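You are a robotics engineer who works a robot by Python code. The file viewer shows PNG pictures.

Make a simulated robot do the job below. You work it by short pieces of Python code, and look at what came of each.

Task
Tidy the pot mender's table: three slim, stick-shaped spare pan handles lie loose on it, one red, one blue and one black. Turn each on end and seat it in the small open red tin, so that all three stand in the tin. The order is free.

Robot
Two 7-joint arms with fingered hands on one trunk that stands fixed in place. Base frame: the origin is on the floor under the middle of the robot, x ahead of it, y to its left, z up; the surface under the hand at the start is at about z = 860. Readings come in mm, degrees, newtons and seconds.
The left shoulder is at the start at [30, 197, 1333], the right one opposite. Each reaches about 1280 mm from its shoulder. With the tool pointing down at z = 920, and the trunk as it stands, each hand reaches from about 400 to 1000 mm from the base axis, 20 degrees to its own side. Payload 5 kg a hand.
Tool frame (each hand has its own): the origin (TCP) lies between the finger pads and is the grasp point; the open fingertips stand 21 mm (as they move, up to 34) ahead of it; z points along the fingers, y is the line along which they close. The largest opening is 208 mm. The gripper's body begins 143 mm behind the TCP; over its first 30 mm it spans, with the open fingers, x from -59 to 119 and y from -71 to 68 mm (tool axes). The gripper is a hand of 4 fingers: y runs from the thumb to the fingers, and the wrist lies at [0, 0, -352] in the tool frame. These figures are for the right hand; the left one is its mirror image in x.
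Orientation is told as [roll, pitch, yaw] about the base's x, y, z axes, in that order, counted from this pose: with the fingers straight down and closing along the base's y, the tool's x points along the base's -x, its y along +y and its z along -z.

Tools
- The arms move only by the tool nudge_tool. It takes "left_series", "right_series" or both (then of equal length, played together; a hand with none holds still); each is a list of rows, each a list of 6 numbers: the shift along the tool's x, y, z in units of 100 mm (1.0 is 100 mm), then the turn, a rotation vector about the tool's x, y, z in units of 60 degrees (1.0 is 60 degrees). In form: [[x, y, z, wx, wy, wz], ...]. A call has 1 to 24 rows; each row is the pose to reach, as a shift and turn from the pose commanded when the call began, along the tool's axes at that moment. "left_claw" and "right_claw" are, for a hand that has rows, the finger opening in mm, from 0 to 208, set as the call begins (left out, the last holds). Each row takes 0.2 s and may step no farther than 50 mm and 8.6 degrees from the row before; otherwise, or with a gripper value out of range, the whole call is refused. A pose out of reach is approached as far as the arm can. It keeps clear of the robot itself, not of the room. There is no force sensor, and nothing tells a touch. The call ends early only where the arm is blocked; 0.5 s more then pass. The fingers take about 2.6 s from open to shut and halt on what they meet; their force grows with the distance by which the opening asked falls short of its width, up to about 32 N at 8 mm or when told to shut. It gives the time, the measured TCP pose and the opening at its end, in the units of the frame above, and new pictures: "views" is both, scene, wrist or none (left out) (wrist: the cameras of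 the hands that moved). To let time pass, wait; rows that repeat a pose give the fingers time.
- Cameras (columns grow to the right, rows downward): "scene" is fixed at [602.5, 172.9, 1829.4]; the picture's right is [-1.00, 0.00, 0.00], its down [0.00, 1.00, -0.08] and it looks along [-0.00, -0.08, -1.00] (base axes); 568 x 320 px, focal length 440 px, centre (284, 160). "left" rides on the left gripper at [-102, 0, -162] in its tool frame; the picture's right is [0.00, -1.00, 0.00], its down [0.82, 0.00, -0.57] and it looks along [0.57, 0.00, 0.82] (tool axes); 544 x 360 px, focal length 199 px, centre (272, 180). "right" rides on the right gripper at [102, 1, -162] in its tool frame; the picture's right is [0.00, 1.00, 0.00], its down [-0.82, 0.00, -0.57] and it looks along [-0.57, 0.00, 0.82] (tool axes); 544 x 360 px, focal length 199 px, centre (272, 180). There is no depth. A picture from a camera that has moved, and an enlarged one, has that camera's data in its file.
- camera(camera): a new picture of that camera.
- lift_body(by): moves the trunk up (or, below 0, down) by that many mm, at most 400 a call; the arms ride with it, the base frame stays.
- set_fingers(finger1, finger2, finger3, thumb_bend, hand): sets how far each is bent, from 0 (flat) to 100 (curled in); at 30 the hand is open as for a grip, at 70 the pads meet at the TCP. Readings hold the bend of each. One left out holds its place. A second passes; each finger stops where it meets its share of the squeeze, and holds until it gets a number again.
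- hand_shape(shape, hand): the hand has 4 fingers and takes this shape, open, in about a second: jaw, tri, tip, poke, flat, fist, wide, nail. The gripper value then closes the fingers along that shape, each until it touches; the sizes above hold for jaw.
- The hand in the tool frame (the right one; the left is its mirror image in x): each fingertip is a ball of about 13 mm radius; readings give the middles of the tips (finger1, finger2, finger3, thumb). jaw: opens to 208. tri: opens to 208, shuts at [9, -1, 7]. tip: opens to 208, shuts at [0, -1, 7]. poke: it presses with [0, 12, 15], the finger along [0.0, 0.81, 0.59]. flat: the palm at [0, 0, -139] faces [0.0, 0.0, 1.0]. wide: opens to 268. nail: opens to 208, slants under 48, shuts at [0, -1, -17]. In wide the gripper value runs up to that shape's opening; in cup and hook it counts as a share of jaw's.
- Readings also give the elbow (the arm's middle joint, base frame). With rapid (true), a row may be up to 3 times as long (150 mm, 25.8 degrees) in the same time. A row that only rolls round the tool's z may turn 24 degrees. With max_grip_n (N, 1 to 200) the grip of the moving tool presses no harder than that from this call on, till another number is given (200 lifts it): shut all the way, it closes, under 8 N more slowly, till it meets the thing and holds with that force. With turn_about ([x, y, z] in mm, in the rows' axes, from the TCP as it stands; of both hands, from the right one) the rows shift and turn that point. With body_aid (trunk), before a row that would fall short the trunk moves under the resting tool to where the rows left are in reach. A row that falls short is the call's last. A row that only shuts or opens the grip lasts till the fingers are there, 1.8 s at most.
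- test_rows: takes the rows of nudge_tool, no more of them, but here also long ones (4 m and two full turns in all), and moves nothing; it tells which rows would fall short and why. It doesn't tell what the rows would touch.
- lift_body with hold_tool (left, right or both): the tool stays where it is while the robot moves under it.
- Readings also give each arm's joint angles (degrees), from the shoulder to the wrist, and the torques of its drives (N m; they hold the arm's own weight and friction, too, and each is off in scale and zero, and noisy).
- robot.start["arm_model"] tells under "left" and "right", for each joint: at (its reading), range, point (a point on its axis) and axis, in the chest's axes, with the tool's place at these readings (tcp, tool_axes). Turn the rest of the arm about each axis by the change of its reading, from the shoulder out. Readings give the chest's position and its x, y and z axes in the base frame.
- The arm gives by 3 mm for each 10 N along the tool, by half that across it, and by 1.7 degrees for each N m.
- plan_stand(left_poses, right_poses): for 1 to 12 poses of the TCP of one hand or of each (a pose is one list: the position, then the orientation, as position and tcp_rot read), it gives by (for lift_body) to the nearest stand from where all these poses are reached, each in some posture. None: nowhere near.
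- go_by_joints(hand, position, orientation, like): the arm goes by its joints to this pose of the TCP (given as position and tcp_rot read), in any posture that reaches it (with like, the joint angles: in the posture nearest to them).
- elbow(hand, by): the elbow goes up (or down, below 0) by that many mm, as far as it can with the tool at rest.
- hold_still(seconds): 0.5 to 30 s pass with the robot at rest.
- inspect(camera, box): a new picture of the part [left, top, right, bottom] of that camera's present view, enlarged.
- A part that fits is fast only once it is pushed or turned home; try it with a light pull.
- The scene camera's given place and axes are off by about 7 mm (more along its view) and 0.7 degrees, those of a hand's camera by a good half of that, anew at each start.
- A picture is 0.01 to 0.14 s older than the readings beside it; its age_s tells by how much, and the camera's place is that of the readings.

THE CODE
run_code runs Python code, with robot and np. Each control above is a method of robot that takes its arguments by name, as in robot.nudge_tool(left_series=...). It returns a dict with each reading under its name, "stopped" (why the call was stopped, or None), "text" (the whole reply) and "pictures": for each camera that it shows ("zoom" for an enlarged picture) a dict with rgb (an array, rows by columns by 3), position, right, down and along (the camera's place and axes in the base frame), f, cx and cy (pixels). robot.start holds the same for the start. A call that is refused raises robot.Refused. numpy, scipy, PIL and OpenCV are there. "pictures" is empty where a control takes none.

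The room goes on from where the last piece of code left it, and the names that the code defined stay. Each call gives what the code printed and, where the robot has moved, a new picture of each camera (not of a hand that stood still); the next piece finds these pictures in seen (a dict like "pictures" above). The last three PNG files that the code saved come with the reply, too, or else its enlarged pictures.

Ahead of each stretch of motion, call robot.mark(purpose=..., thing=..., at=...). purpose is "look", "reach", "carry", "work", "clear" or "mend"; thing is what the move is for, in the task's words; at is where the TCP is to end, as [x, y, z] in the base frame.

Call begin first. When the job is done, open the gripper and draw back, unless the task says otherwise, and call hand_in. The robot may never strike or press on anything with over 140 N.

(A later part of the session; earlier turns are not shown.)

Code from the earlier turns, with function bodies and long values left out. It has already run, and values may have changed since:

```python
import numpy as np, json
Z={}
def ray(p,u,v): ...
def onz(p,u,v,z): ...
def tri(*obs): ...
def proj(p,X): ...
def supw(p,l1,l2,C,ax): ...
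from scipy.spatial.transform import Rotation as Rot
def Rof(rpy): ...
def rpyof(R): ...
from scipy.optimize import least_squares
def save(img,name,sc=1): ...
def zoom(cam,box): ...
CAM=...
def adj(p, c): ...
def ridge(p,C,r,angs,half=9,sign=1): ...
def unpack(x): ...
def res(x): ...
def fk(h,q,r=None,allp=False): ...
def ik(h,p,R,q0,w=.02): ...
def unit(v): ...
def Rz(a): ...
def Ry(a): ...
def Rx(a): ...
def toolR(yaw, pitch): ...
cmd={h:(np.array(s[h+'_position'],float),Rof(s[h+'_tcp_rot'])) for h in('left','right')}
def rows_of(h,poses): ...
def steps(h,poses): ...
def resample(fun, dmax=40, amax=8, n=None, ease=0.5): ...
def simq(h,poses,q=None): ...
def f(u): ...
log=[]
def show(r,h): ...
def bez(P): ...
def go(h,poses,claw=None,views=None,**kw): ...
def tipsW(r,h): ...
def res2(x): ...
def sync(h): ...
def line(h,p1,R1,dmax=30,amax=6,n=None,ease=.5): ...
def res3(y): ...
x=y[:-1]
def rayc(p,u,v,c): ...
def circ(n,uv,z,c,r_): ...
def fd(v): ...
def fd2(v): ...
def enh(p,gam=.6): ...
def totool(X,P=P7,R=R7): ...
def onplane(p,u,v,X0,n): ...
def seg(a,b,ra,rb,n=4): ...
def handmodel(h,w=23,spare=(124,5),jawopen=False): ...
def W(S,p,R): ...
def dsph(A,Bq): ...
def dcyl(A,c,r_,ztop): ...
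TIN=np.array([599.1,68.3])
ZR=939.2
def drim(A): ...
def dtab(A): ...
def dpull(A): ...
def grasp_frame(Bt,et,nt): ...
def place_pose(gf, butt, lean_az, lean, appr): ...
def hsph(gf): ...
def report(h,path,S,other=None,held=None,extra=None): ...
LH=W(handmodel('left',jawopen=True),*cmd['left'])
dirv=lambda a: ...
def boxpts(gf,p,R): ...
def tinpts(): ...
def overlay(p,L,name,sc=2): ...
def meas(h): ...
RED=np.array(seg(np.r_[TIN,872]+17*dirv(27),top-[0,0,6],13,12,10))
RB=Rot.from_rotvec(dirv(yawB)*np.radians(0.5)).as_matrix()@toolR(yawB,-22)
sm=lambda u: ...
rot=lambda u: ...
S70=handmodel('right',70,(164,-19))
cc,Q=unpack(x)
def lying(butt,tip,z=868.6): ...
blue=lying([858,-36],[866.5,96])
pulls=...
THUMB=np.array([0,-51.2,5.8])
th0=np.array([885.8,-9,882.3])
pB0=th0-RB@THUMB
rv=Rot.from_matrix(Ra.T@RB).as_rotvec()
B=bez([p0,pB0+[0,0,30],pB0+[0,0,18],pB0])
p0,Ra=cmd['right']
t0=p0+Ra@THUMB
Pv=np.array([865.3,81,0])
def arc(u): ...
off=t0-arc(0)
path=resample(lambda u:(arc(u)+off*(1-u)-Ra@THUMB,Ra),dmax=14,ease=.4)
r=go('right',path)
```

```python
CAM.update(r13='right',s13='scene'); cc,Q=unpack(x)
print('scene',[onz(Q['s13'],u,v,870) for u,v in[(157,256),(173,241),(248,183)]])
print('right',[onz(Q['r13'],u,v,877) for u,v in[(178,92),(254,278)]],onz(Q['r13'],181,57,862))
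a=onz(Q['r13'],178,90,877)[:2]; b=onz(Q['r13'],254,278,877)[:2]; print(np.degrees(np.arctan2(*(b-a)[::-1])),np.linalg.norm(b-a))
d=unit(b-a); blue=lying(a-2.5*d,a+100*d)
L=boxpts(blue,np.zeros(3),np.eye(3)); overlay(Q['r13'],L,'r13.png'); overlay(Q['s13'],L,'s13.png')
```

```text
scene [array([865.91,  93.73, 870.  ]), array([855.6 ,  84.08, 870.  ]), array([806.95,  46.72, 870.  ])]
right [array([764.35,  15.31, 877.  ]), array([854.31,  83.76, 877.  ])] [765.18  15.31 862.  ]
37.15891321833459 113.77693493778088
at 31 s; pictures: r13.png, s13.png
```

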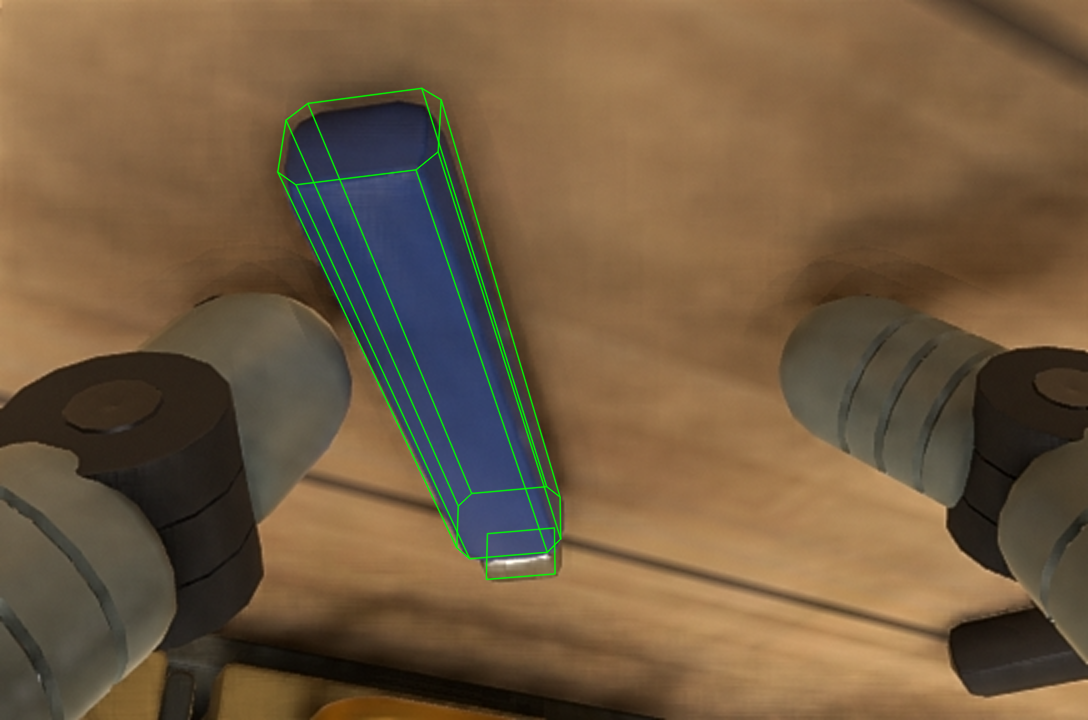

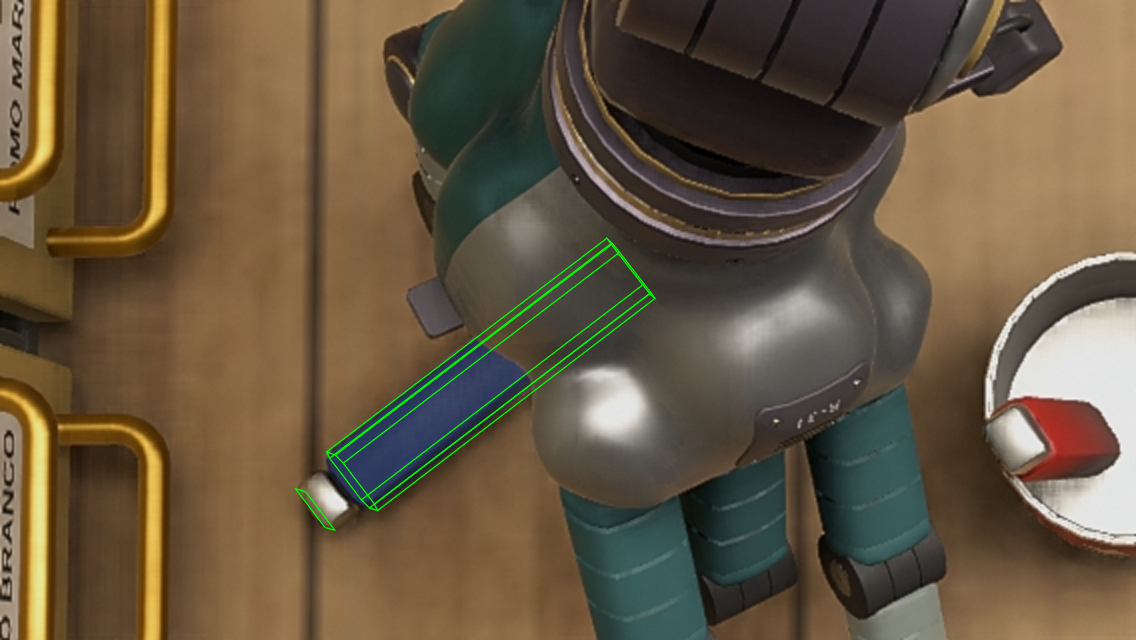

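```python
P13,R13=meas('right')
print('finger1 PIP',totool(onplane(Q['s13'],440,287,P13+R13[:,0]*37,R13[:,0]),P13,R13), 'f3 PIP', totool(onplane(adj(seen['scene'],cc['scene']),213,190,P13-R13[:,0]*37,R13[:,0]),P13,R13))
def handmodel(h,w=23,flat=True):
    S=[]; d=(w-21)/2
    S+=seg((0,-27-d,4.5),(0,-45-.85*d,-22),16,19,3)+seg((0,-45-.85*d,-22),(0,-78-.4*d,-67),19,22)+seg((0,-78-.4*d,-67),(0,-50,-135),22,22)
    S+=seg((0,19+d,8),(0,42+.85*d,-14),14,17,3)+seg((0,42+.85*d,-14),(0,67+.4*d,-62),17,19)+seg((0,67+.4*d,-62),(0,45,-140),19,20)
    for xx in(-37,37):
        if flat: S+=seg((xx,164,-19),(xx,102,-82),16,20,6)+seg((xx,102,-82),(xx,45,-140),20,21,5)
        else: S+=seg((xx,124,5),(xx,90,-72),16,20,6)+seg((xx,90,-72),(xx,45,-140),20,21,5)
    for xx in(-35,0,35):
        for yy in(-42,0,42):
            for zz in(-165,-195): S.append([xx,yy,zz,32])
    S+=seg((0,0,-230),(0,0,-352),55,55)+seg((70,0,-170),(100,0,-165),22,22,2)+seg((100,-15,-165),(100,15,-165),22,22,3)
    S=np.array(S,float)
    if h=='left': S[:,0]*=-1
    return S
S70=handmodel('right',70); S23=handmodel('right',23,False)
PIN=np.array([0,-2.5,6.5])
Gb=blue[0]+26*blue[1][:,0]; Gb[2]=879.3
for yw in (31,34,37):
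    for tl in (8,12,16,22):
        R=Rot.from_rotvec(dirv(yw)*np.radians(0.5)).as_matrix()@toolR(yw,-tl); print(yw,tl,end=' '); report('right',[(Gb-R@PIN,R)],S70,None,None,RED)
report('right',[(P13,R13)],S70,None,None,RED)
```

```text
finger1 PIP [ 37.   106.03 -78.58] f3 PIP [-37.   101.65 -76.38]
31 8 0 [780.  31. 886.] tin 28 tab 4 blk 195 pull 67 sticks 25
31 12 0 [780.  31. 886.] tin 23 tab 4 blk 195 pull 79 sticks 21
31 16 0 [780.  30. 886.] tin 18 tab 4 blk 196 pull 82 sticks 17
31 22 0 [779.  30. 885.] tin 10 tab 4 blk 197 pull 84 sticks 12
34 8 0 [780.  31. 886.] tin 22 tab 4 blk 196 pull 65 sticks 21
34 12 0 [780.  31. 886.] tin 17 tab 4 blk 196 pull 76 sticks 18
34 16 0 [780.  30. 886.] tin 13 tab 4 blk 197 pull 79 sticks 14
34 22 0 [779.  30. 885.] tin 6 tab 4 blk 199 pull 81 sticks 9
37 8 0 [780.  31. 886.] tin 16 tab 4 blk 197 pull 64 sticks 17
37 12 0 [780.  30. 886.] tin 12 tab 4 blk 198 pull 72 sticks 13
37 16 0 [779.  30. 886.] tin 8 tab 4 blk 199 pull 76 sticks 9
37 22 0 [779.  30. 885.] tin 2 tab 4 blk 201 pull 78 sticks 6
0 [783.  60. 888.] tin 28 tab 7 blk 169 pull 83 sticks 16
at 31 s; pictures: none, as the robot has not moved
```

```python
sync('right'); p0,Ra=cmd['right']
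yawB=33.5; RB=Rot.from_rotvec(dirv(yawB)*np.radians(0.5)).as_matrix()@toolR(yawB,-11)
Gb=blue[0]+26*blue[1][:,0]+3*dirv(yawB+90)
pB=Gb-RB@PIN; pB[2]+=880.0-(pB+RB@THUMB)[2]
rv=Rot.from_matrix(Ra.T@RB).as_rotvec()
path=resample(lambda u:(p0+(pB-p0)*u+[0,0,3*np.sin(np.pi*u)],Ra@Rot.from_rotvec(rv*u).as_matrix()),dmax=12,amax=4)
print([(p+R@THUMB).round(1) for p,R in path]); report('right',path,S70,None,None,RED)
robot.mark(purpose='reach',thing='blue pan handle',at=[float(v) for v in pB.round()])
r=go('right',path); print(tipsW(r,'right'))
Z['r14']=zoom('right',[190,105,350,225])
```

```text
[array([809. ,  12.7, 883.7]), array([808.6,   6.5, 884.6]), array([808.2,   0.3, 883.9]), array([807.7,  -5.9, 881.5]), array([807.5,  -9. , 880. ])]
0 [782.  56. 889.] tin 27 tab 8 blk 172 pull 82 sticks 16
1 [781.  50. 890.] tin 26 tab 9 blk 178 pull 82 sticks 17
2 [780.  43. 890.] tin 24 tab 8 blk 184 pull 81 sticks 18
3 [779.  36. 888.] tin 21 tab 6 blk 190 pull 78 sticks 18
4 [778.  33. 886.] tin 19 tab 5 blk 193 pull 76 sticks 18
t 32.9 stopped None
  right position [776.7, 33.2, 887.5]
  right tcp_rot [0.9, -10.9, 33.5]
  right width 69.0
  right bend [0.0, 57.0, 1.0, 57.0]
  right fingertips [[37.6, 164.6, -19.9], [-0.2, 48.1, 8.7], [-36.9, 161.3, -16.2], [0.1, -51.4, 5.7]]
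  right joint angles [0.3, 61.7, 17.9, 88.2, -55.2, 37.2, -70.9]
  right joint torques [-20.32, -62.6, 13.65, -14.76, -0.17, -1.25, 0.23]
  right elbow [471.6, -251.4, 1516.0]
  err [-1.62  0.11  1.36] [0.27 0.29 0.17] chest [5.1, 1.0, 1327.5]
[array([651.7 , 147.46, 902.47]), array([751.5 ,  74.36, 879.74]), array([715.09, 185.52, 912.87]), array([805.96,  -8.96, 881.09])]
at 33 s; pictures: scene, right, 100_zoom.png
```

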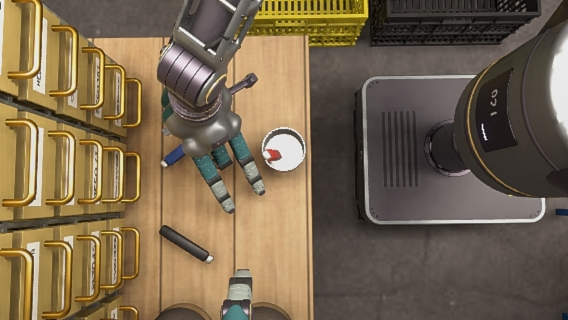

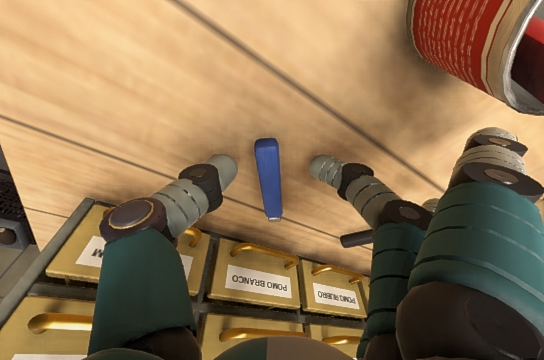

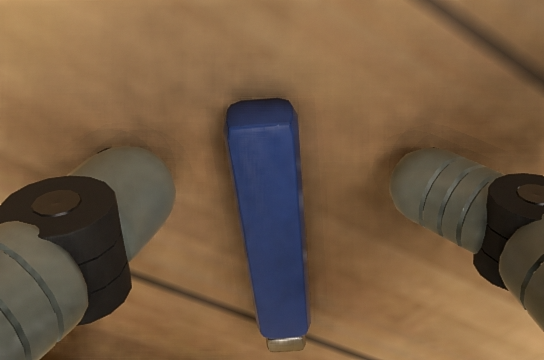

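```python
p0,Ra=cmd['right']
r=go('right',[(p0+[0,0,-1.3],Ra)]*6,claw=0,max_grip_n=20); print(tipsW(r,'right'))
Z['r15']=zoom('right',[210,115,340,235])
if 18<r['right_width']<26:
    robot.mark(purpose='carry',thing='blue pan handle',at=[595,20,970])
    p0,Ra=cmd['right']
    r=go('right',[(p0+[.15*d,-.1*d,d],Ra) for d in (6,14,24,34)]); print(tipsW(r,'right'))
    Z['r16']=zoom('right',[210,115,340,235])
    Z['s16']=zoom('scene',[140,100,240,180])
```

```text
t 34.5 stopped None
  right position [778.0, 33.3, 885.3]
  right tcp_rot [0.4, -11.2, 33.5]
  right width 25.3
  right bend [0.0, 65.0, 2.0, 65.0]
  right fingertips [[37.6, 164.6, -19.9], [-0.7, 25.3, 9.2], [-36.8, 159.3, -14.6], [0.4, -29.2, 6.2]]
  right joint angles [-0.1, 61.7, 17.3, 88.5, -55.8, 36.5, -70.1]
  right joint torques [-21.01, -61.11, 14.7, -14.85, 0.21, -1.27, 0.17]
  right elbow [471.1, -248.6, 1515.5]
  err [-0.32  0.21  0.46] [ 0.02 -0.23  0.08] chest [5.1, 1.1, 1327.5]
[array([653.06, 147.82, 898.64]), array([766.03,  55.8 , 876.58]), array([717.69, 184.29, 907.86]), array([794.8 ,   9.46, 878.94])]
t 35.8 stopped None
  right position [782.7, 29.8, 919.2]
  right tcp_rot [0.5, -11.1, 33.6]
  right width 20.3
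  right bend [18.0, 67.0, 14.0, 66.0]
  right fingertips [[37.6, 134.9, 2.0], [1.0, 21.9, 8.1], [-36.9, 141.4, -1.9], [0.2, -24.9, 5.2]]
  right joint angles [0.5, 59.3, 19.1, 88.5, -53.8, 39.2, -72.2]
  right joint torques [-20.63, -63.74, 14.31, -17.51, -0.1, -1.31, 0.14]
  right elbow [462.3, -258.5, 1529.8]
  err [-0.72  0.11  0.36] [ 0.05 -0.09  0.2 ] chest [5.3, 1.1, 1327.5]
[array([677.44, 121.84, 911.15]), array([770.99,  48.4 , 911.25]), array([734.12, 167.26, 929.38]), array([797.16,   9.57, 913.85])]
at 36 s; pictures: scene, right, 103_zoom.png, 105_zoom.png, 106_zoom.png
```

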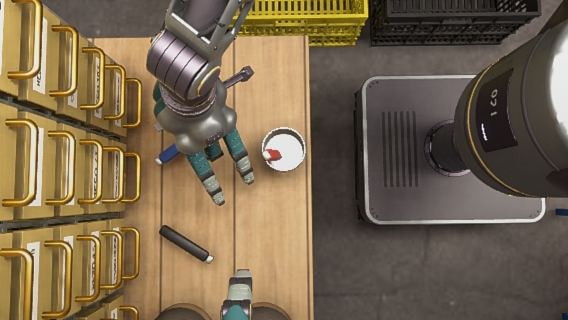

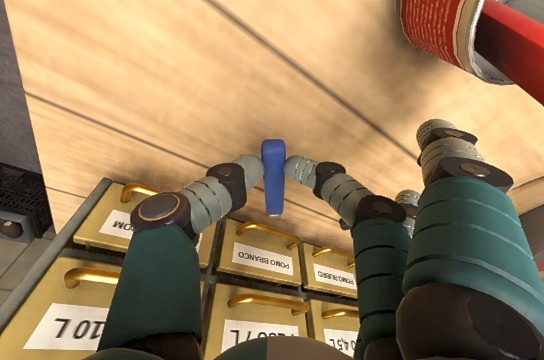

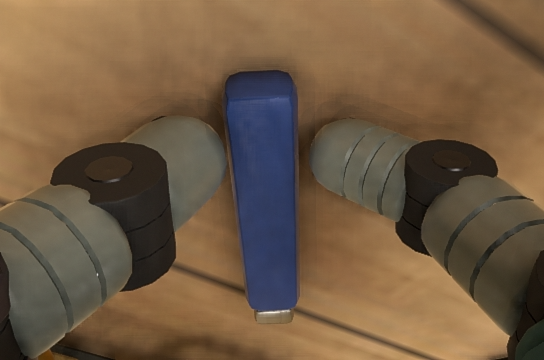

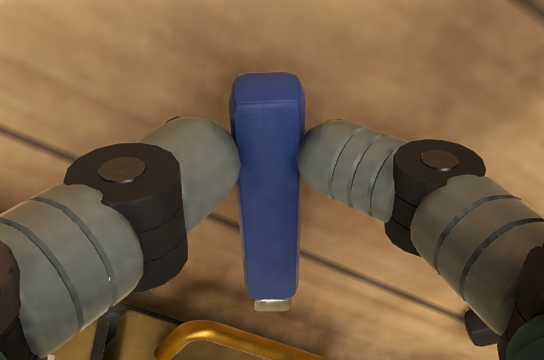

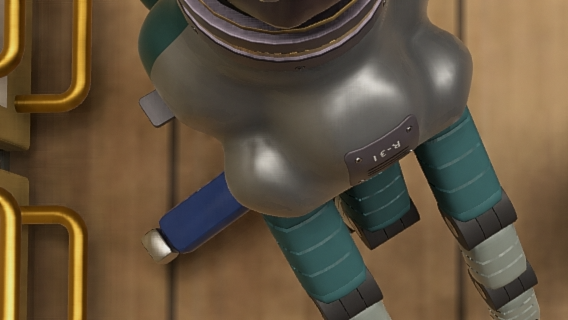

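```python
CAM.update(r15='right',r16='right',s16='scene'); cc,Q=unpack(x)
P16,R16=meas('right')
far,er=tri((Q['r16'],272,296),(Q['s16'],175,233)); print('far',far,er,totool(far,P16,R16))
o,d=ray(Q['r16'],268,102); ts=np.linspace(150,230,801); near=o+d*ts[np.argmin(abs(np.linalg.norm(o+d*ts[:,None]-far,axis=1)-113.5))]
print('near',near,totool(near,P16,R16))
r15=log[-2]; P15,R15=np.array(r15['right_position']),Rof(r15['right_tcp_rot'])
for uv in[(261,97),(273,305)]:
    X=onz(Q['r15'],*uv,877); print('on table',X,totool(X,P15,R15))
```

```text
far [855.3  80.2 906.6] [0.3, 0.3] [-84.28   1.55  29.39]
near [762.32  15.84 916.46] [24.77 -0.33 -2.07]
on table [761.31  17.76 877.  ] [23.67 -3.77  3.75]
on table [852.43  83.35 877.  ] [-86.37   0.48  25.57]
at 36 s; pictures: none, as the robot has not moved
```

```python
gfB=grasp_frame([-98.4,1.8,41.8],[.968,-.016,-.249],[.249,0,.968])
azB=-100
sync('right'); p0,Ra=cmd['right']
pab,Rab=place_pose(gfB,np.r_[TIN,ZR+14]+17*dirv(azB),azB,7,azB+180)
pf,Rf=place_pose(gfB,np.r_[TIN,864]+18*dirv(azB),azB,8,azB+180)
rv=Rot.from_matrix(Ra.T@Rab).as_rotvec(); print(np.degrees(rv),pab,pf)
B=bez([p0,p0+[0,-15,90],pab+[70,-35,25],pab])
path=resample(lambda u:(B(u),Ra@Rot.from_rotvec(rv*u**1.1).as_matrix()),dmax=35,amax=8.2)
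print(len(path),steps('right',path))
S23=handmodel('right',23,False)
report('right',path+[(pf,Rf)],np.r_[S23,handmodel('right',23)],LH,hsph(gfB),RED); q=simq('right',path+[(pf,Rf)])
print(robot.test_rows(right_series=rows_of('right',path+[(pf,Rf)]))['text'])
```

```text
[-82.4  44.8 115.8] [ 591.05   23.28 1056.19] [590.57  20.53 966.47]
20 (np.float64(16.966005808926308), np.float64(7.843180506175157))
0 [782.  28. 929.] tin 37 tab 47 blk 201 pull 62 hand 192 sticks 21 | held tin 119 tab 34 sticks 133
1 [779.  25. 945.] tin 49 tab 61 blk 208 pull 56 hand 179 sticks 36 | held tin 114 tab 46 sticks 127
2 [774.  22. 960.] tin 65 tab 73 blk 215 pull 55 hand 165 sticks 44 | held tin 108 tab 56 sticks 120
3 [768.  19. 974.] tin 85 tab 85 blk 226 pull 56 hand 146 sticks 55 | held tin 103 tab 65 sticks 112
4 [760.  17. 987.] tin 105 tab 96 blk 240 pull 49 hand 135 sticks 67 | held tin 99 tab 72 sticks 103
5 [750.  14. 998.] tin 111 tab 106 blk 256 pull 43 hand 130 sticks 82 | held tin 97 tab 78 sticks 95
6 [ 740.   12. 1009.] tin 109 tab 116 blk 272 pull 39 hand 132 sticks 97 | held tin 96 tab 83 sticks 88
7 [ 729.   10. 1019.] tin 103 tab 125 blk 288 pull 40 hand 139 sticks 93 | held tin 97 tab 87 sticks 83
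8 [ 717.    8. 1028.] tin 97 tab 134 blk 301 pull 46 hand 150 sticks 90 | held tin 99 tab 90 sticks 79
9 [ 705.    7. 1036.] tin 93 tab 142 blk 314 pull 57 hand 164 sticks 87 | held tin 98 tab 93 sticks 77
10 [ 693.    6. 1043.] tin 91 tab 149 blk 325 pull 73 hand 176 sticks 83 | held tin 94 tab 94 sticks 76
11 [ 680.    6. 1048.] tin 90 tab 156 blk 336 pull 75 hand 184 sticks 79 | held tin 87 tab 96 sticks 72
12 [ 668.    6. 1053.] tin 90 tab 162 blk 347 pull 75 hand 194 sticks 76 | held tin 75 tab 97 sticks 67
13 [ 655.    7. 1057.] tin 92 tab 167 blk 356 pull 79 hand 204 sticks 75 | held tin 61 tab 97 sticks 59
14 [ 642.    8. 1060.] tin 94 tab 172 blk 364 pull 85 hand 214 sticks 75 | held tin 44 tab 97 sticks 50
15 [ 630.   10. 1061.] tin 96 tab 175 blk 372 pull 94 hand 224 sticks 76 | held tin 29 tab 96 sticks 42
16 [ 618.   13. 1061.] tin 98 tab 168 blk 373 pull 108 hand 234 sticks 74 | held tin 17 tab 95 sticks 32
17 [ 607.   17. 1060.] tin 100 tab 161 blk 371 pull 125 hand 244 sticks 71 | held tin 14 tab 93 sticks 25
18 [ 596.   21. 1058.] tin 100 tab 148 blk 368 pull 137 hand 254 sticks 68 | held tin 19 tab 91 sticks 23
19 [ 591.   23. 1056.] tin 100 tab 141 blk 367 pull 141 hand 255 sticks 66 | held tin 22 tab 90 sticks 23
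20 [591.  21. 966.] tin 11 tab 51 blk 353 pull 142 hand 294 sticks 36 | held tin 3 tab 1 sticks 8
3 [768.  19. 974.] [ 10.  61.  29.  77. -34.  56. -74.] 0.0 elbow [ 465. -313. 1496.]
7 [ 729.   10. 1019.] [ 19.  62.  34.  75. -17.  64. -66.] 0.0 elbow [ 452. -376. 1472.]
11 [ 680.    6. 1048.] [ 31.  61.  38.  84.  -0.  61. -55.] 0.0 elbow [ 415. -456. 1452.]
15 [ 630.   10. 1061.] [ 45.  61.  41. 100.  16.  49. -49.] 0.0 elbow [ 357. -537. 1418.]
19 [ 591.   23. 1056.] [ 59.  68.  46. 115.  31.  34. -50.] 0.0 elbow [ 289. -601. 1345.]
20 [591.  21. 966.] [ 59.  76.  41. 108.  27.  37. -54.] 0.0 elbow [ 297. -592. 1271.]
every row is in reach
right fingertips at the last pose, as now bent (base frame): [[726.0, 3.0, 1001.0], [614.0, 25.0, 966.0], [729.0, -9.0, 928.0], [568.0, 30.0, 967.0]]
at 36 s; pictures: scene
```

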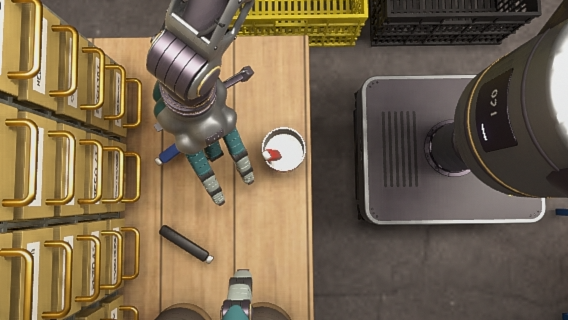

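```python
B=bez([p0,p0+[-5,-20,90],pab+[60,-35,25],pab])
path=resample(lambda u:(B(u),Ra@Rot.from_rotvec(rv*u**1.3).as_matrix()),dmax=35,amax=8.2)
SS=np.r_[S23,handmodel('right',23)]
m=[min(f(W(S_,p,R)) for p,R in path) for f,S_ in[(dpull,SS),(drim,SS),(lambda A:dsph(A,RED),SS),(dpull,hsph(gfB)),(drim,hsph(gfB)),(lambda A:dsph(A,RED),hsph(gfB))]]
print(len(path),m); assert min(m)>10
r=go('right',path)
Z['r17']=zoom('right',[190,90,350,270])
Z['l17']=zoom('left',[370,70,544,200])
Z['s17']=zoom('scene',[234,95,334,185])
CAM.update(r17='right',l17='left',s17='scene'); cc,Q=unpack(x)
def boxpts2(gf,p,R):  # metal end down
    f=(gf[0]+131*gf[1][:,0],gf[1]*[-1,-1,1]); return boxpts(f,p,R)
L=boxpts2(gfB,*meas('right'))+tinpts()
for n in('r17','l17','s17'): overlay(Q[n],L,n+'.png')
```

```text
20 [np.float64(59.86966345961855), np.float64(35.050681898055544), np.float64(17.892651608653523), np.float64(38.89376199110713), np.float64(14.052589427351752), np.float64(22.999168636813856)]
t 41.1 stopped None
  right position [591.8, 22.9, 1057.1]
  right tcp_rot [-7.9, 82.6, -107.6]
  right width 20.5
  right bend [25.0, 67.0, 26.0, 66.0]
  right fingertips [[36.7, 123.5, 6.4], [-1.1, 21.2, 8.0], [-37.1, 123.7, 5.9], [-0.2, -24.1, 5.0]]
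  right joint angles [59.3, 67.2, 45.9, 116.0, 31.7, 34.1, -50.6]
  right joint torques [-15.53, -41.7, 20.88, 3.22, 1.96, 5.38, -0.1]
  right elbow [288.9, -599.9, 1352.7]
  err [ 0.75 -0.38  0.91] [0.11 0.09 0.12] chest [5.0, 0.2, 1330.7]
at 41 s; pictures: scene, right, r17.png, l17.png, s17.png
```

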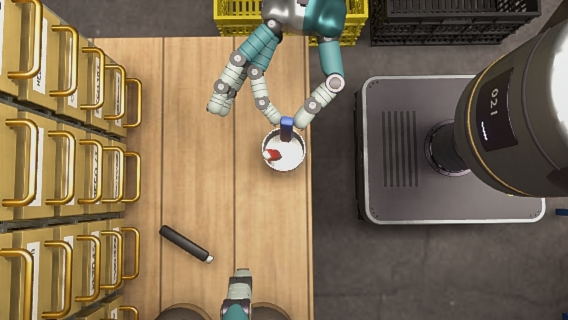

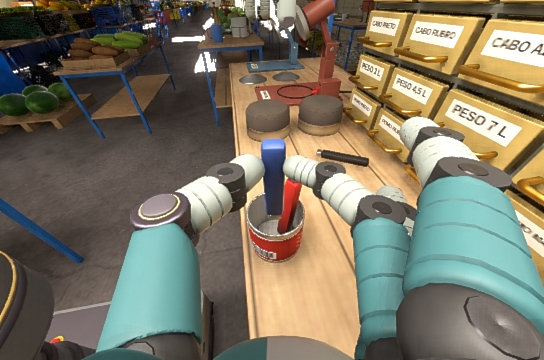

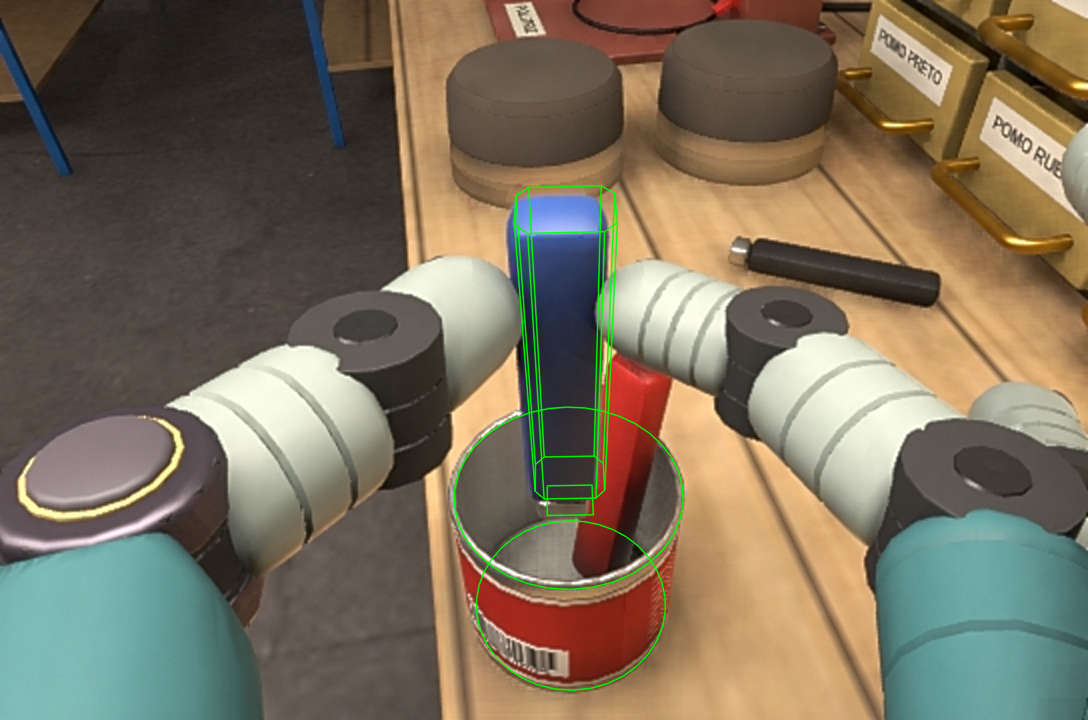

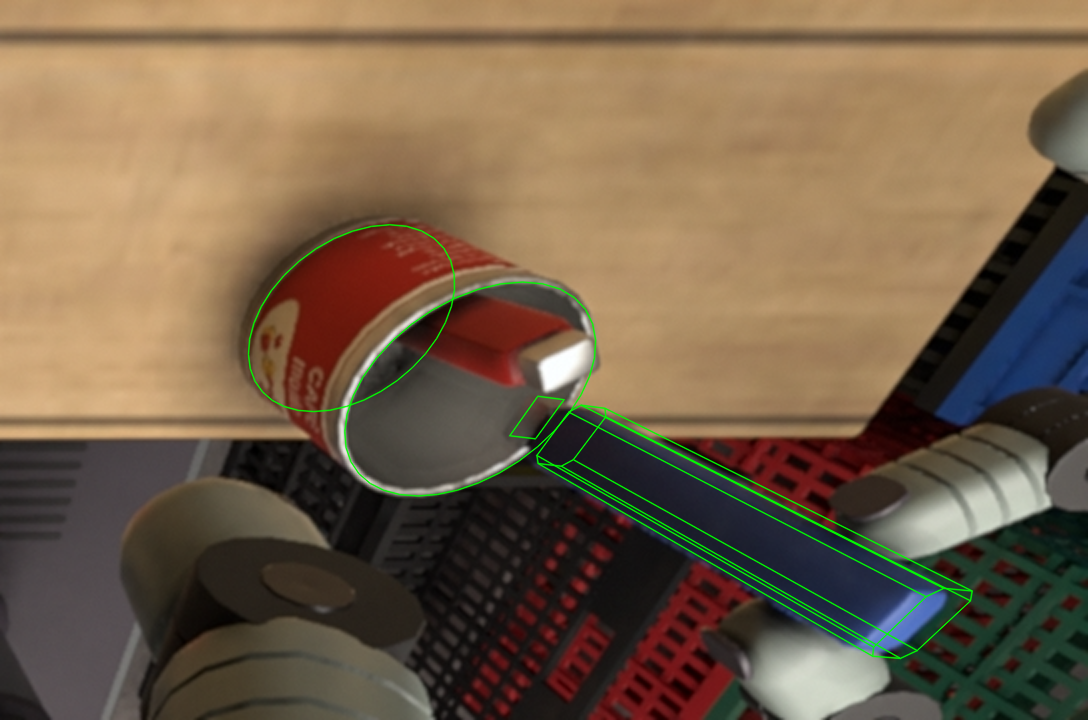

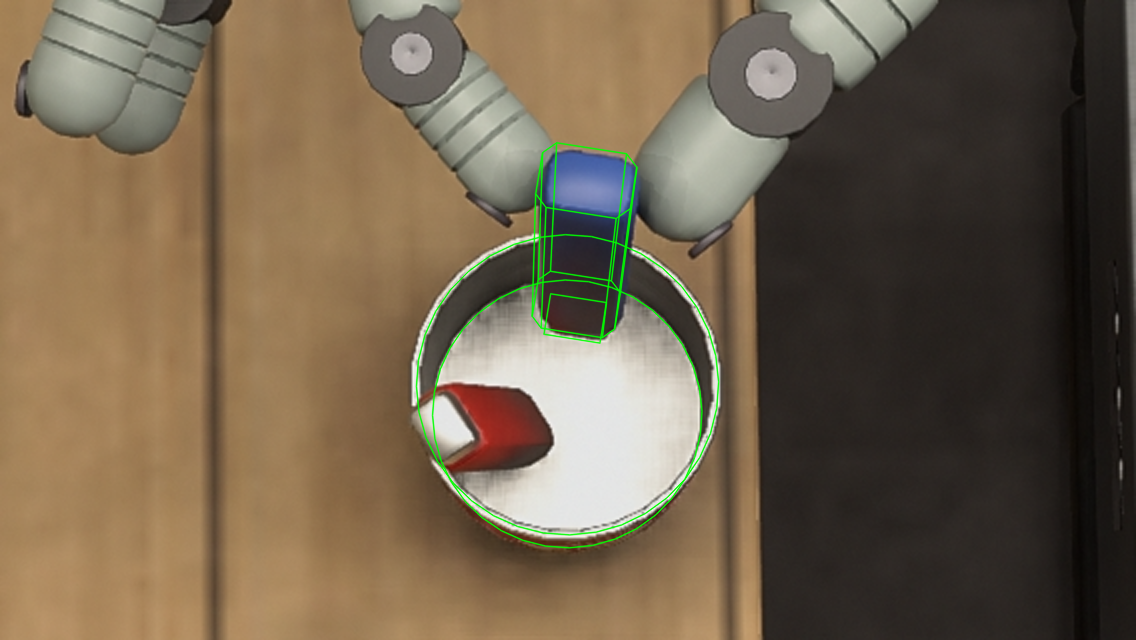

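```python
sync('right'); p0,Ra=cmd['right']
pf,Rf=place_pose(gfB,np.r_[TIN,863.5]+18*dirv(azB),azB,8,azB+180)
rv=Rot.from_matrix(Ra.T@Rf).as_rotvec()
path=[(p0+(pf-p0)*u,Ra@Rot.from_rotvec(rv*u).as_matrix()) for u in (.1,.32,.56,.78,.92,.98,1)]
r=go('right',path)
Z['r18']=zoom('right',[190,90,350,270])
Z['l18']=zoom('left',[380,80,510,180])
Z['s18']=zoom('scene',[234,95,334,185])
```

```text
t 43.0 stopped None
  right position [589.5, 21.2, 964.5]
  right tcp_rot [-9.4, 83.4, -109.4]
  right width 16.7
  right bend [26.0, 72.0, 26.0, 67.0]
  right fingertips [[36.7, 123.5, 6.4], [0.8, 8.7, 3.0], [-37.1, 123.7, 5.9], [-0.3, -17.6, 1.7]]
  right joint angles [59.3, 76.1, 40.7, 108.9, 27.8, 36.4, -54.7]
  right joint torques [-13.79, -43.35, 21.27, 8.54, 1.81, 5.38, -0.09]
  right elbow [293.6, -594.4, 1276.0]
  err [-1.07  0.67 -1.47] [-0.06  0.18 -0.19] chest [5.0, 0.1, 1330.6]
at 43 s; pictures: scene, right, 116_zoom.png, 117_zoom.png, 118_zoom.png
```

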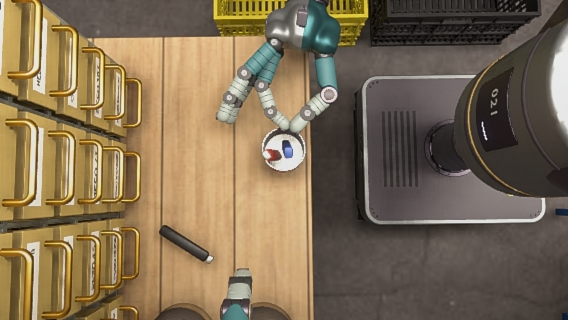

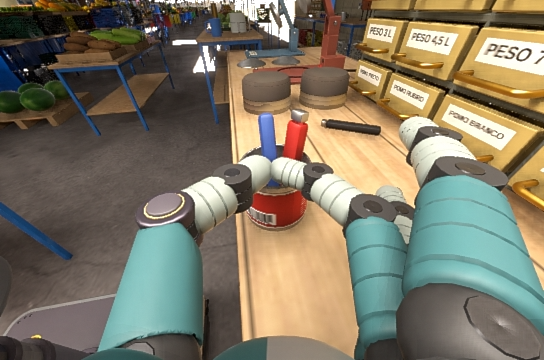

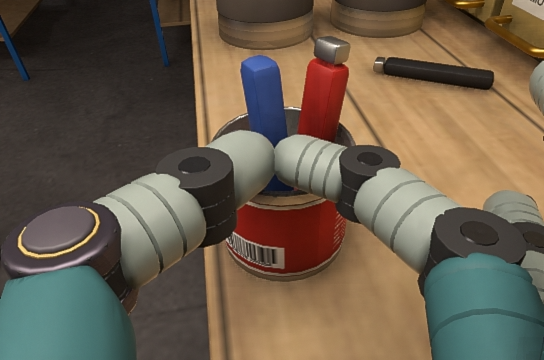

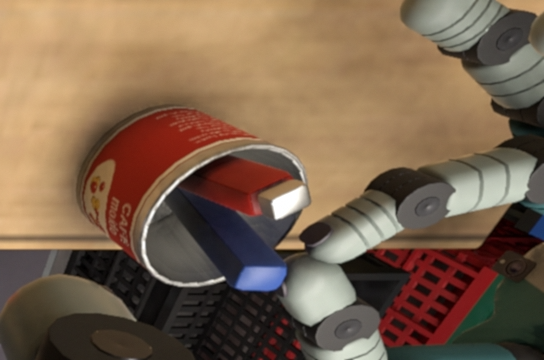

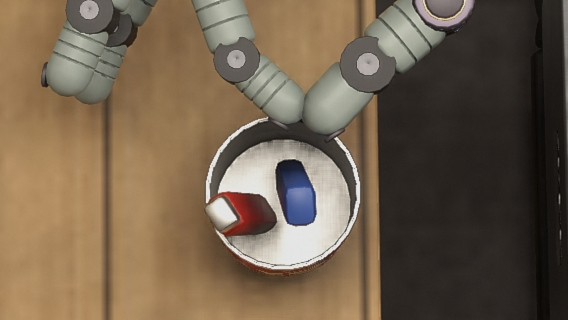

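```python
r=robot.hold_still(seconds=1.0); show(r,'right')
Z['r19']=zoom('right',[190,90,350,270])
Z['l19']=zoom('left',[380,80,510,180])
Z['s19']=zoom('scene',[234,105,334,195])
```

```text
t 44.5 stopped None
  right position [590.8, 20.7, 965.1]
  right tcp_rot [-9.5, 83.5, -109.4]
  right width 0.1
  right bend [10.0, 71.0, 8.0, 70.0]
  right fingertips [[36.6, 149.8, -7.8], [0.3, 8.7, 8.0], [-37.5, 150.9, -8.1], [-0.1, -12.8, 4.4]]
  right joint angles [59.3, 76.2, 40.7, 108.8, 27.8, 36.5, -54.7]
  right joint torques [-14.48, -42.83, 20.48, 7.26, 2.01, 5.37, -0.19]
  right elbow [293.6, -594.4, 1276.0]
  err [ 0.23  0.17 -0.87] [ 0.04  0.16 -0.09] chest [5.0, 0.1, 1330.7]
at 45 s; pictures: scene, right, 121_zoom.png, 122_zoom.png, 123_zoom.png
```

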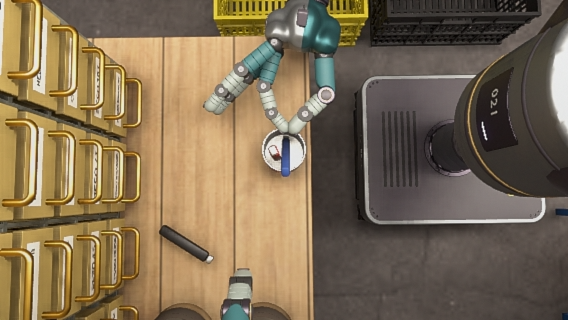

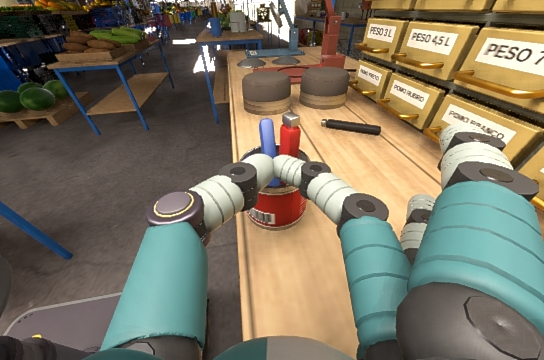

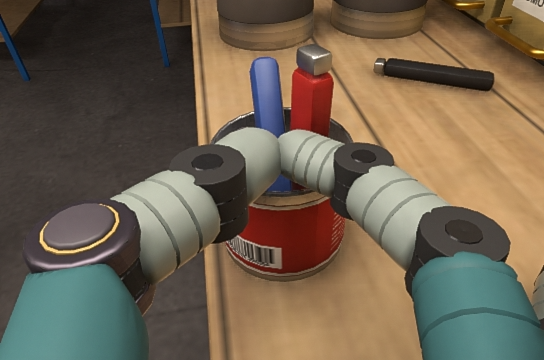

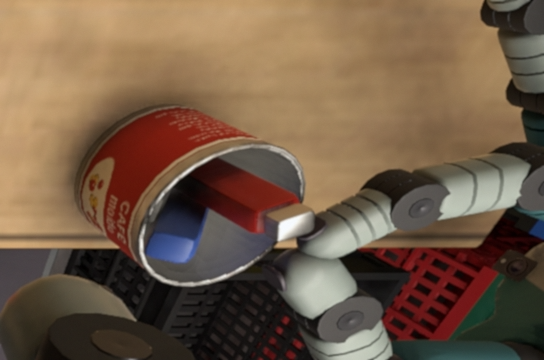

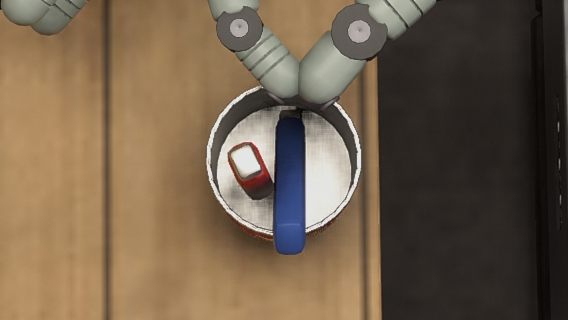

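```python
Z['s20']=zoom('scene',[254,120,314,180])
Z['r20']=zoom('right',[245,100,315,160])
Z['l20']=zoom('left',[405,115,475,165])
CAM.update(r20='right',l20='left',s20='scene',r19='right',l19='left',s19='scene'); cc,Q=unpack(x)
for n in('s20','r20','l20'): save(enh(Z[n],.7),n+'.png',2)
```

```text
at 45 s; pictures: s20.png, r20.png, l20.png
```

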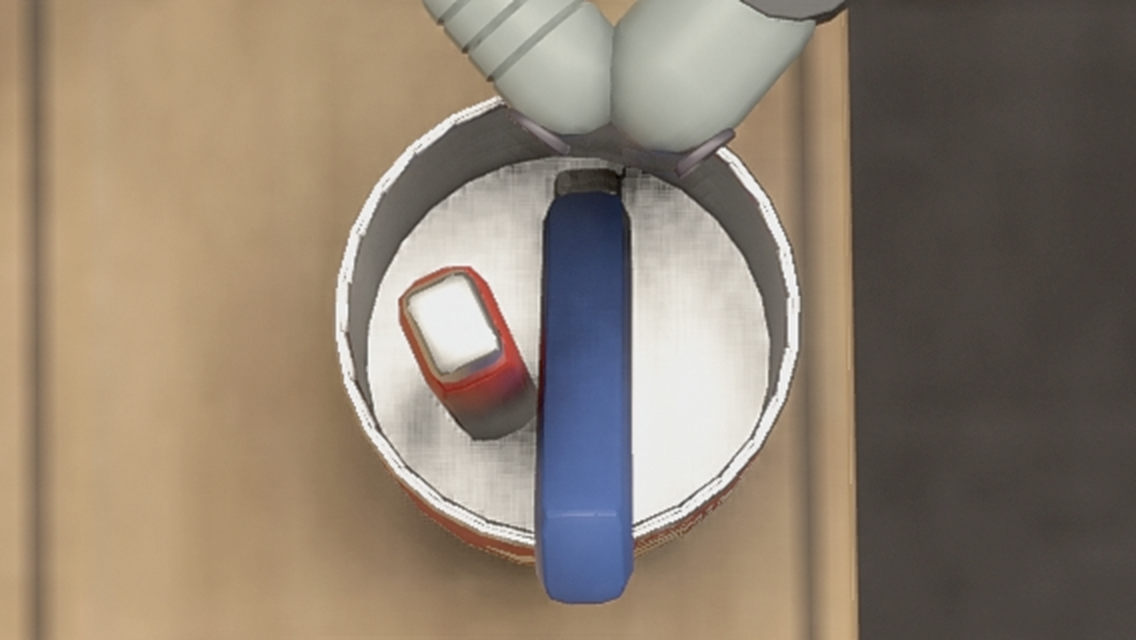

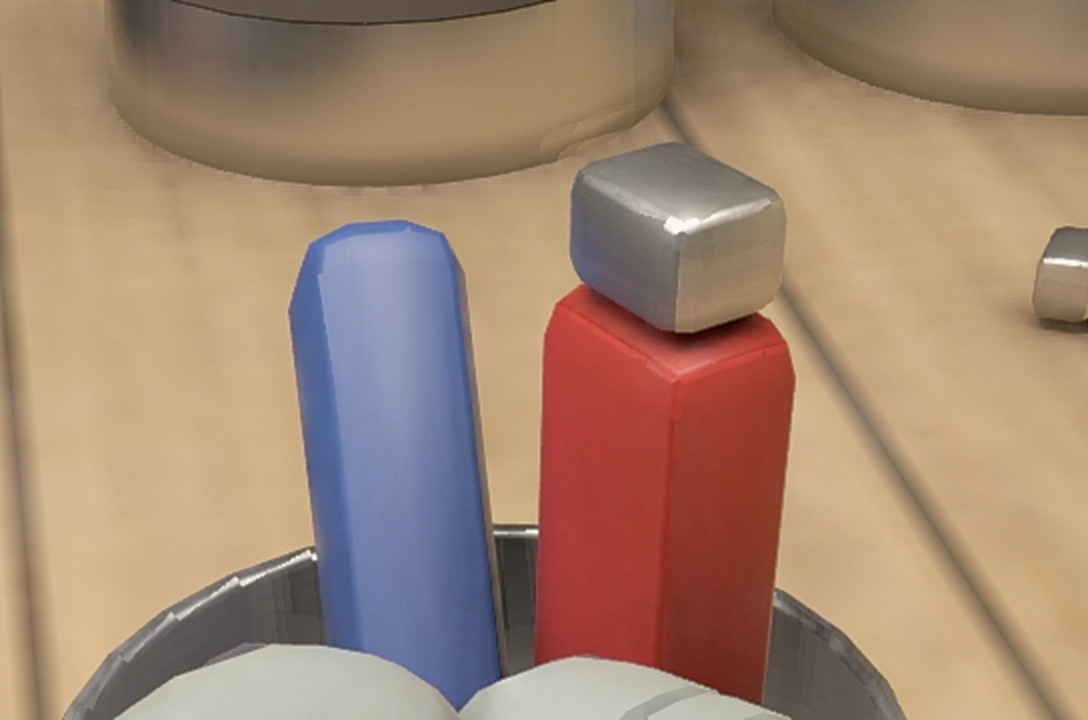

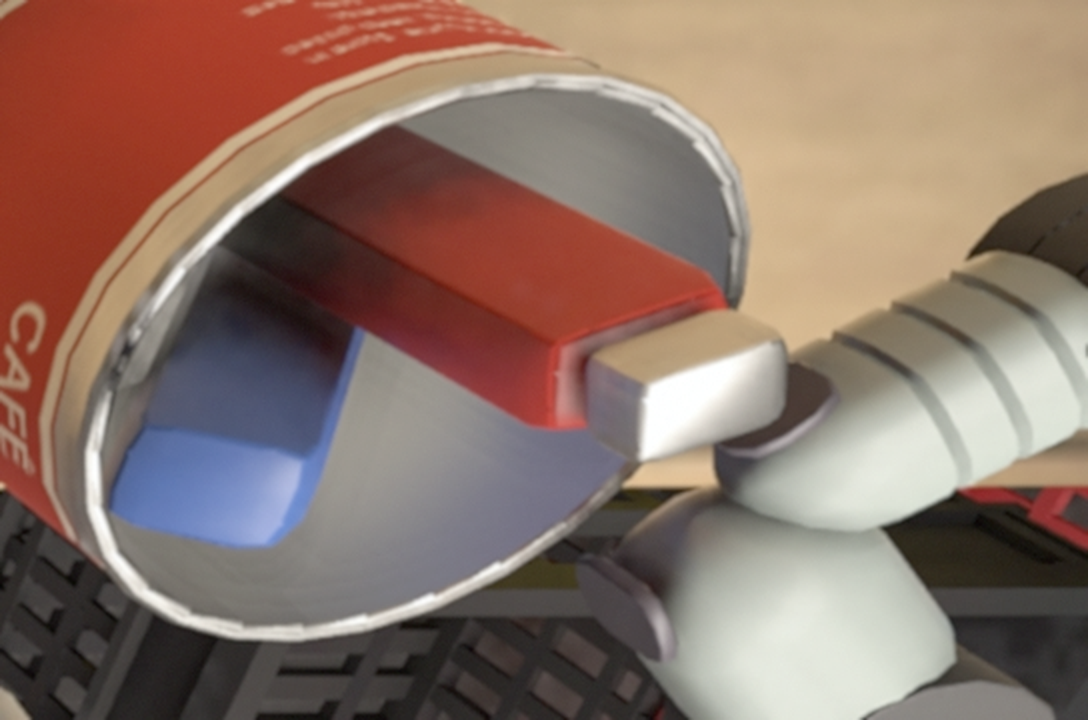

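```python
print('red top',tri((Q['s20'],455/2,322/2),(Q['r20'],678/2,185/2),(Q['l20'],712/2,398/2)))
print('red foot corners',[onz(Q['s20'],u/2,v/2,866) for u,v in[(478,440),(536,418)]])
print('red top corners',[onz(Q['s20'],u/2,v/2,981) for u,v in[(400,298),(472,266),(448,395),(519,362)]])
print('blue top centre',tri((Q['s20'],585/2,560/2),(Q['l20'],215/2,490/2)),'upper edge',tri((Q['s20'],585/2,515/2),(Q['l20'],290/2,497/2),(Q['r20'],380/2,232/2)))
print('blue foot',onz(Q['s20'],588/2,170/2,876), onz(Q['s20'],588/2,170/2,870))
pts_=[onz(Q['s20'],u/2,v/2,ZR)[:2] for u,v in[(342,310),(794,310),(410,152),(728,152),(408,470),(728,470)]]+[onz(Q['l20'],u/2,v/2,ZR)[:2] for u,v in[(95,470),(150,305),(300,165),(530,82),(700,135),(738,250),(560,530),(290,633)]]
so=least_squares(lambda c:[np.linalg.norm(p-c)-43.4 for p in pts_],TIN); print(so.x,so.fun)
```

```text
red top (array([619.6,  77.7, 994.2]), [0.8, 0.7, 0.9])
red foot corners [array([617.6 ,  86.62, 866.  ]), array([605.55,  82.23, 866.  ])]
red top corners [array([629.58,  70.85, 981.  ]), array([616.36,  65.16, 981.  ]), array([621.04,  88.77, 981.  ]), array([608.02,  82.92, 981.  ])]
blue top centre (array([596.8, 118.5, 972. ]), [0.4, 0.4]) upper edge (array([597. , 111.3, 977.3]), [0.8, 1.4, 1.0])
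blue foot [594.08  32.13 876.  ] [594.04  31.23 870.  ]
[599.19  70.32] [-0.43  0.25  0.7   1.45 -1.56 -1.06 -0.12  0.93  0.4   0.09 -0.38 -1.05 -1.39 -0.91]
at 45 s; pictures: none, as the robot has not moved
```

```python
TIN=np.array([599.2,70.2])
RED=np.array(seg((616.1,75,872),(618.8,76.9,975),13,13,10)+[[619.6,77.7,987,10]])
Fb=np.array([594,37.3,870.2]); Tb=np.array([596.8,118.5,972.]); ab=unit(Tb-Fb)
xb=unit(np.array([1.,0,0])-ab*ab[0]); ub=np.cross(xb,ab); print(ab,xb,ub)
Gm=Fb+119.5*ab+4*ub; print(Gm)
Rm=toolR(-92,-3); pm=Gm-Rm@PIN
sync('right'); p0,Ra=cmd['right']
prem=pm+[0,2,48]
rv=Rot.from_matrix(Ra.T@Rm).as_rotvec()
B=bez([p0,p0+[0,-8,75],prem+[0,-35,35],prem])
path=resample(lambda u:(B(u),Ra@Rot.from_rotvec(rv*u).as_matrix()),dmax=30,amax=8.2)
S40=handmodel('right',40)
report('right',path+[(pm+[0,1,24],Rm),(pm,Rm)],S40,LH,None,RED); report('right',[(pm,Rm)],handmodel('right',17),LH,None,RED)
q=simq('right',path)
print(robot.test_rows(right_series=rows_of('right',path))['text'])
```

```text
[0.02 0.62 0.78] [ 1.   -0.01 -0.02] [ 0.   -0.78  0.62]
[596.57 108.67 966.09]
0 [591.  20. 975.] tin 20 tab 64 blk 354 pull 143 hand 296 sticks 27
1 [591.  21. 992.] tin 36 tab 87 blk 355 pull 145 hand 286 sticks 28
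2 [ 592.   25. 1007.] tin 50 tab 107 blk 353 pull 143 hand 276 sticks 28
3 [ 593.   31. 1019.] tin 60 tab 125 blk 349 pull 139 hand 265 sticks 28
4 [ 594.   40. 1028.] tin 68 tab 140 blk 343 pull 136 hand 254 sticks 27
5 [ 595.   50. 1034.] tin 74 tab 152 blk 335 pull 134 hand 238 sticks 25
6 [ 596.   61. 1038.] tin 77 tab 157 blk 326 pull 132 hand 208 sticks 23
7 [ 597.   72. 1038.] tin 78 tab 158 blk 315 pull 131 hand 170 sticks 21
8 [ 598.   84. 1037.] tin 75 tab 155 blk 302 pull 130 hand 132 sticks 19
9 [ 599.   95. 1032.] tin 70 tab 150 blk 282 pull 131 hand 96 sticks 18
10 [ 599.  106. 1025.] tin 63 tab 143 blk 263 pull 134 hand 62 sticks 17
11 [ 599.  111. 1021.] tin 59 tab 139 blk 253 pull 135 hand 47 sticks 18
12 [599. 110. 997.] tin 35 tab 115 blk 247 pull 130 hand 46 sticks 8
13 [599. 109. 973.] tin 11 tab 91 blk 237 pull 128 hand 51 sticks 5
0 [599. 109. 973.] tin 10 tab 91 blk 237 pull 128 hand 51 sticks 4
3 [ 593.   31. 1019.] [ 39.  50.  35. 120.  30.  21. -37.] 0.0 elbow [ 345. -508. 1519.]
7 [ 597.   72. 1038.] [-16.  37.  -3. 115.  14.  24.   4.] 0.0 elbow [ 342. -240. 1695.]
11 [ 599.  111. 1021.] [-48.  52. -25. 100.  -1.  43.  32.] 0.0 elbow [ 314.  -21. 1677.]
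every row is in reach
right fingertips at the last pose, as now bent (base frame): [[749.0, 143.0, 1027.0], [608.0, 110.0, 1013.0], [748.0, 69.0, 1032.0], [586.0, 111.0, 1016.0]]
at 45 s; pictures: scene
```

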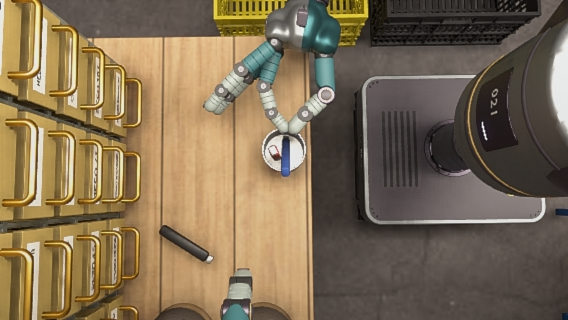

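```python
robot.mark(purpose='mend',thing='blue pan handle',at=[float(v) for v in pm.round()])
r=go('right',path,claw=40); print(tipsW(r,'right'))
Z['r21']=zoom('right',[200,100,350,230])
Z['l21']=zoom('left',[380,90,500,190])
CAM.update(r21='right',l21='left'); cc,Q=unpack(x)
blueS=grasp_frame(Fb,ab,xb)
L=boxpts2(blueS,np.zeros(3),np.eye(3))+tinpts()
for n in('r21','l21'): overlay(Q[n],L,n+'.png')
```

```text
t 48.6 stopped None
  right position [598.5, 111.4, 1021.4]
  right tcp_rot [0.3, -3.0, -92.1]
  right width 38.6
  right bend [0.0, 62.0, 0.0, 63.0]
  right fingertips [[37.3, 163.4, -19.0], [0.9, 33.1, 9.2], [-36.9, 164.1, -20.1], [0.5, -35.4, 6.2]]
  right joint angles [-39.8, 48.9, -13.7, 101.3, -14.4, 42.9, 43.3]
  right joint torques [-15.21, -53.68, 4.99, -20.88, -0.28, -0.09, 0.01]
  right elbow [335.4, -67.3, 1682.0]
  err [-0.58  0.47  0.82] [-0.01 -0.3  -0.08] chest [5.5, 2.1, 1331.2]
[array([ 763.09,  143.68, 1039.28]), array([ 631.64,  110.61, 1012.34]), array([ 761.07,   69.66, 1044.26]), array([ 563.16,  112.86, 1015.  ])]
at 49 s; pictures: scene, right, r21.png, l21.png
```

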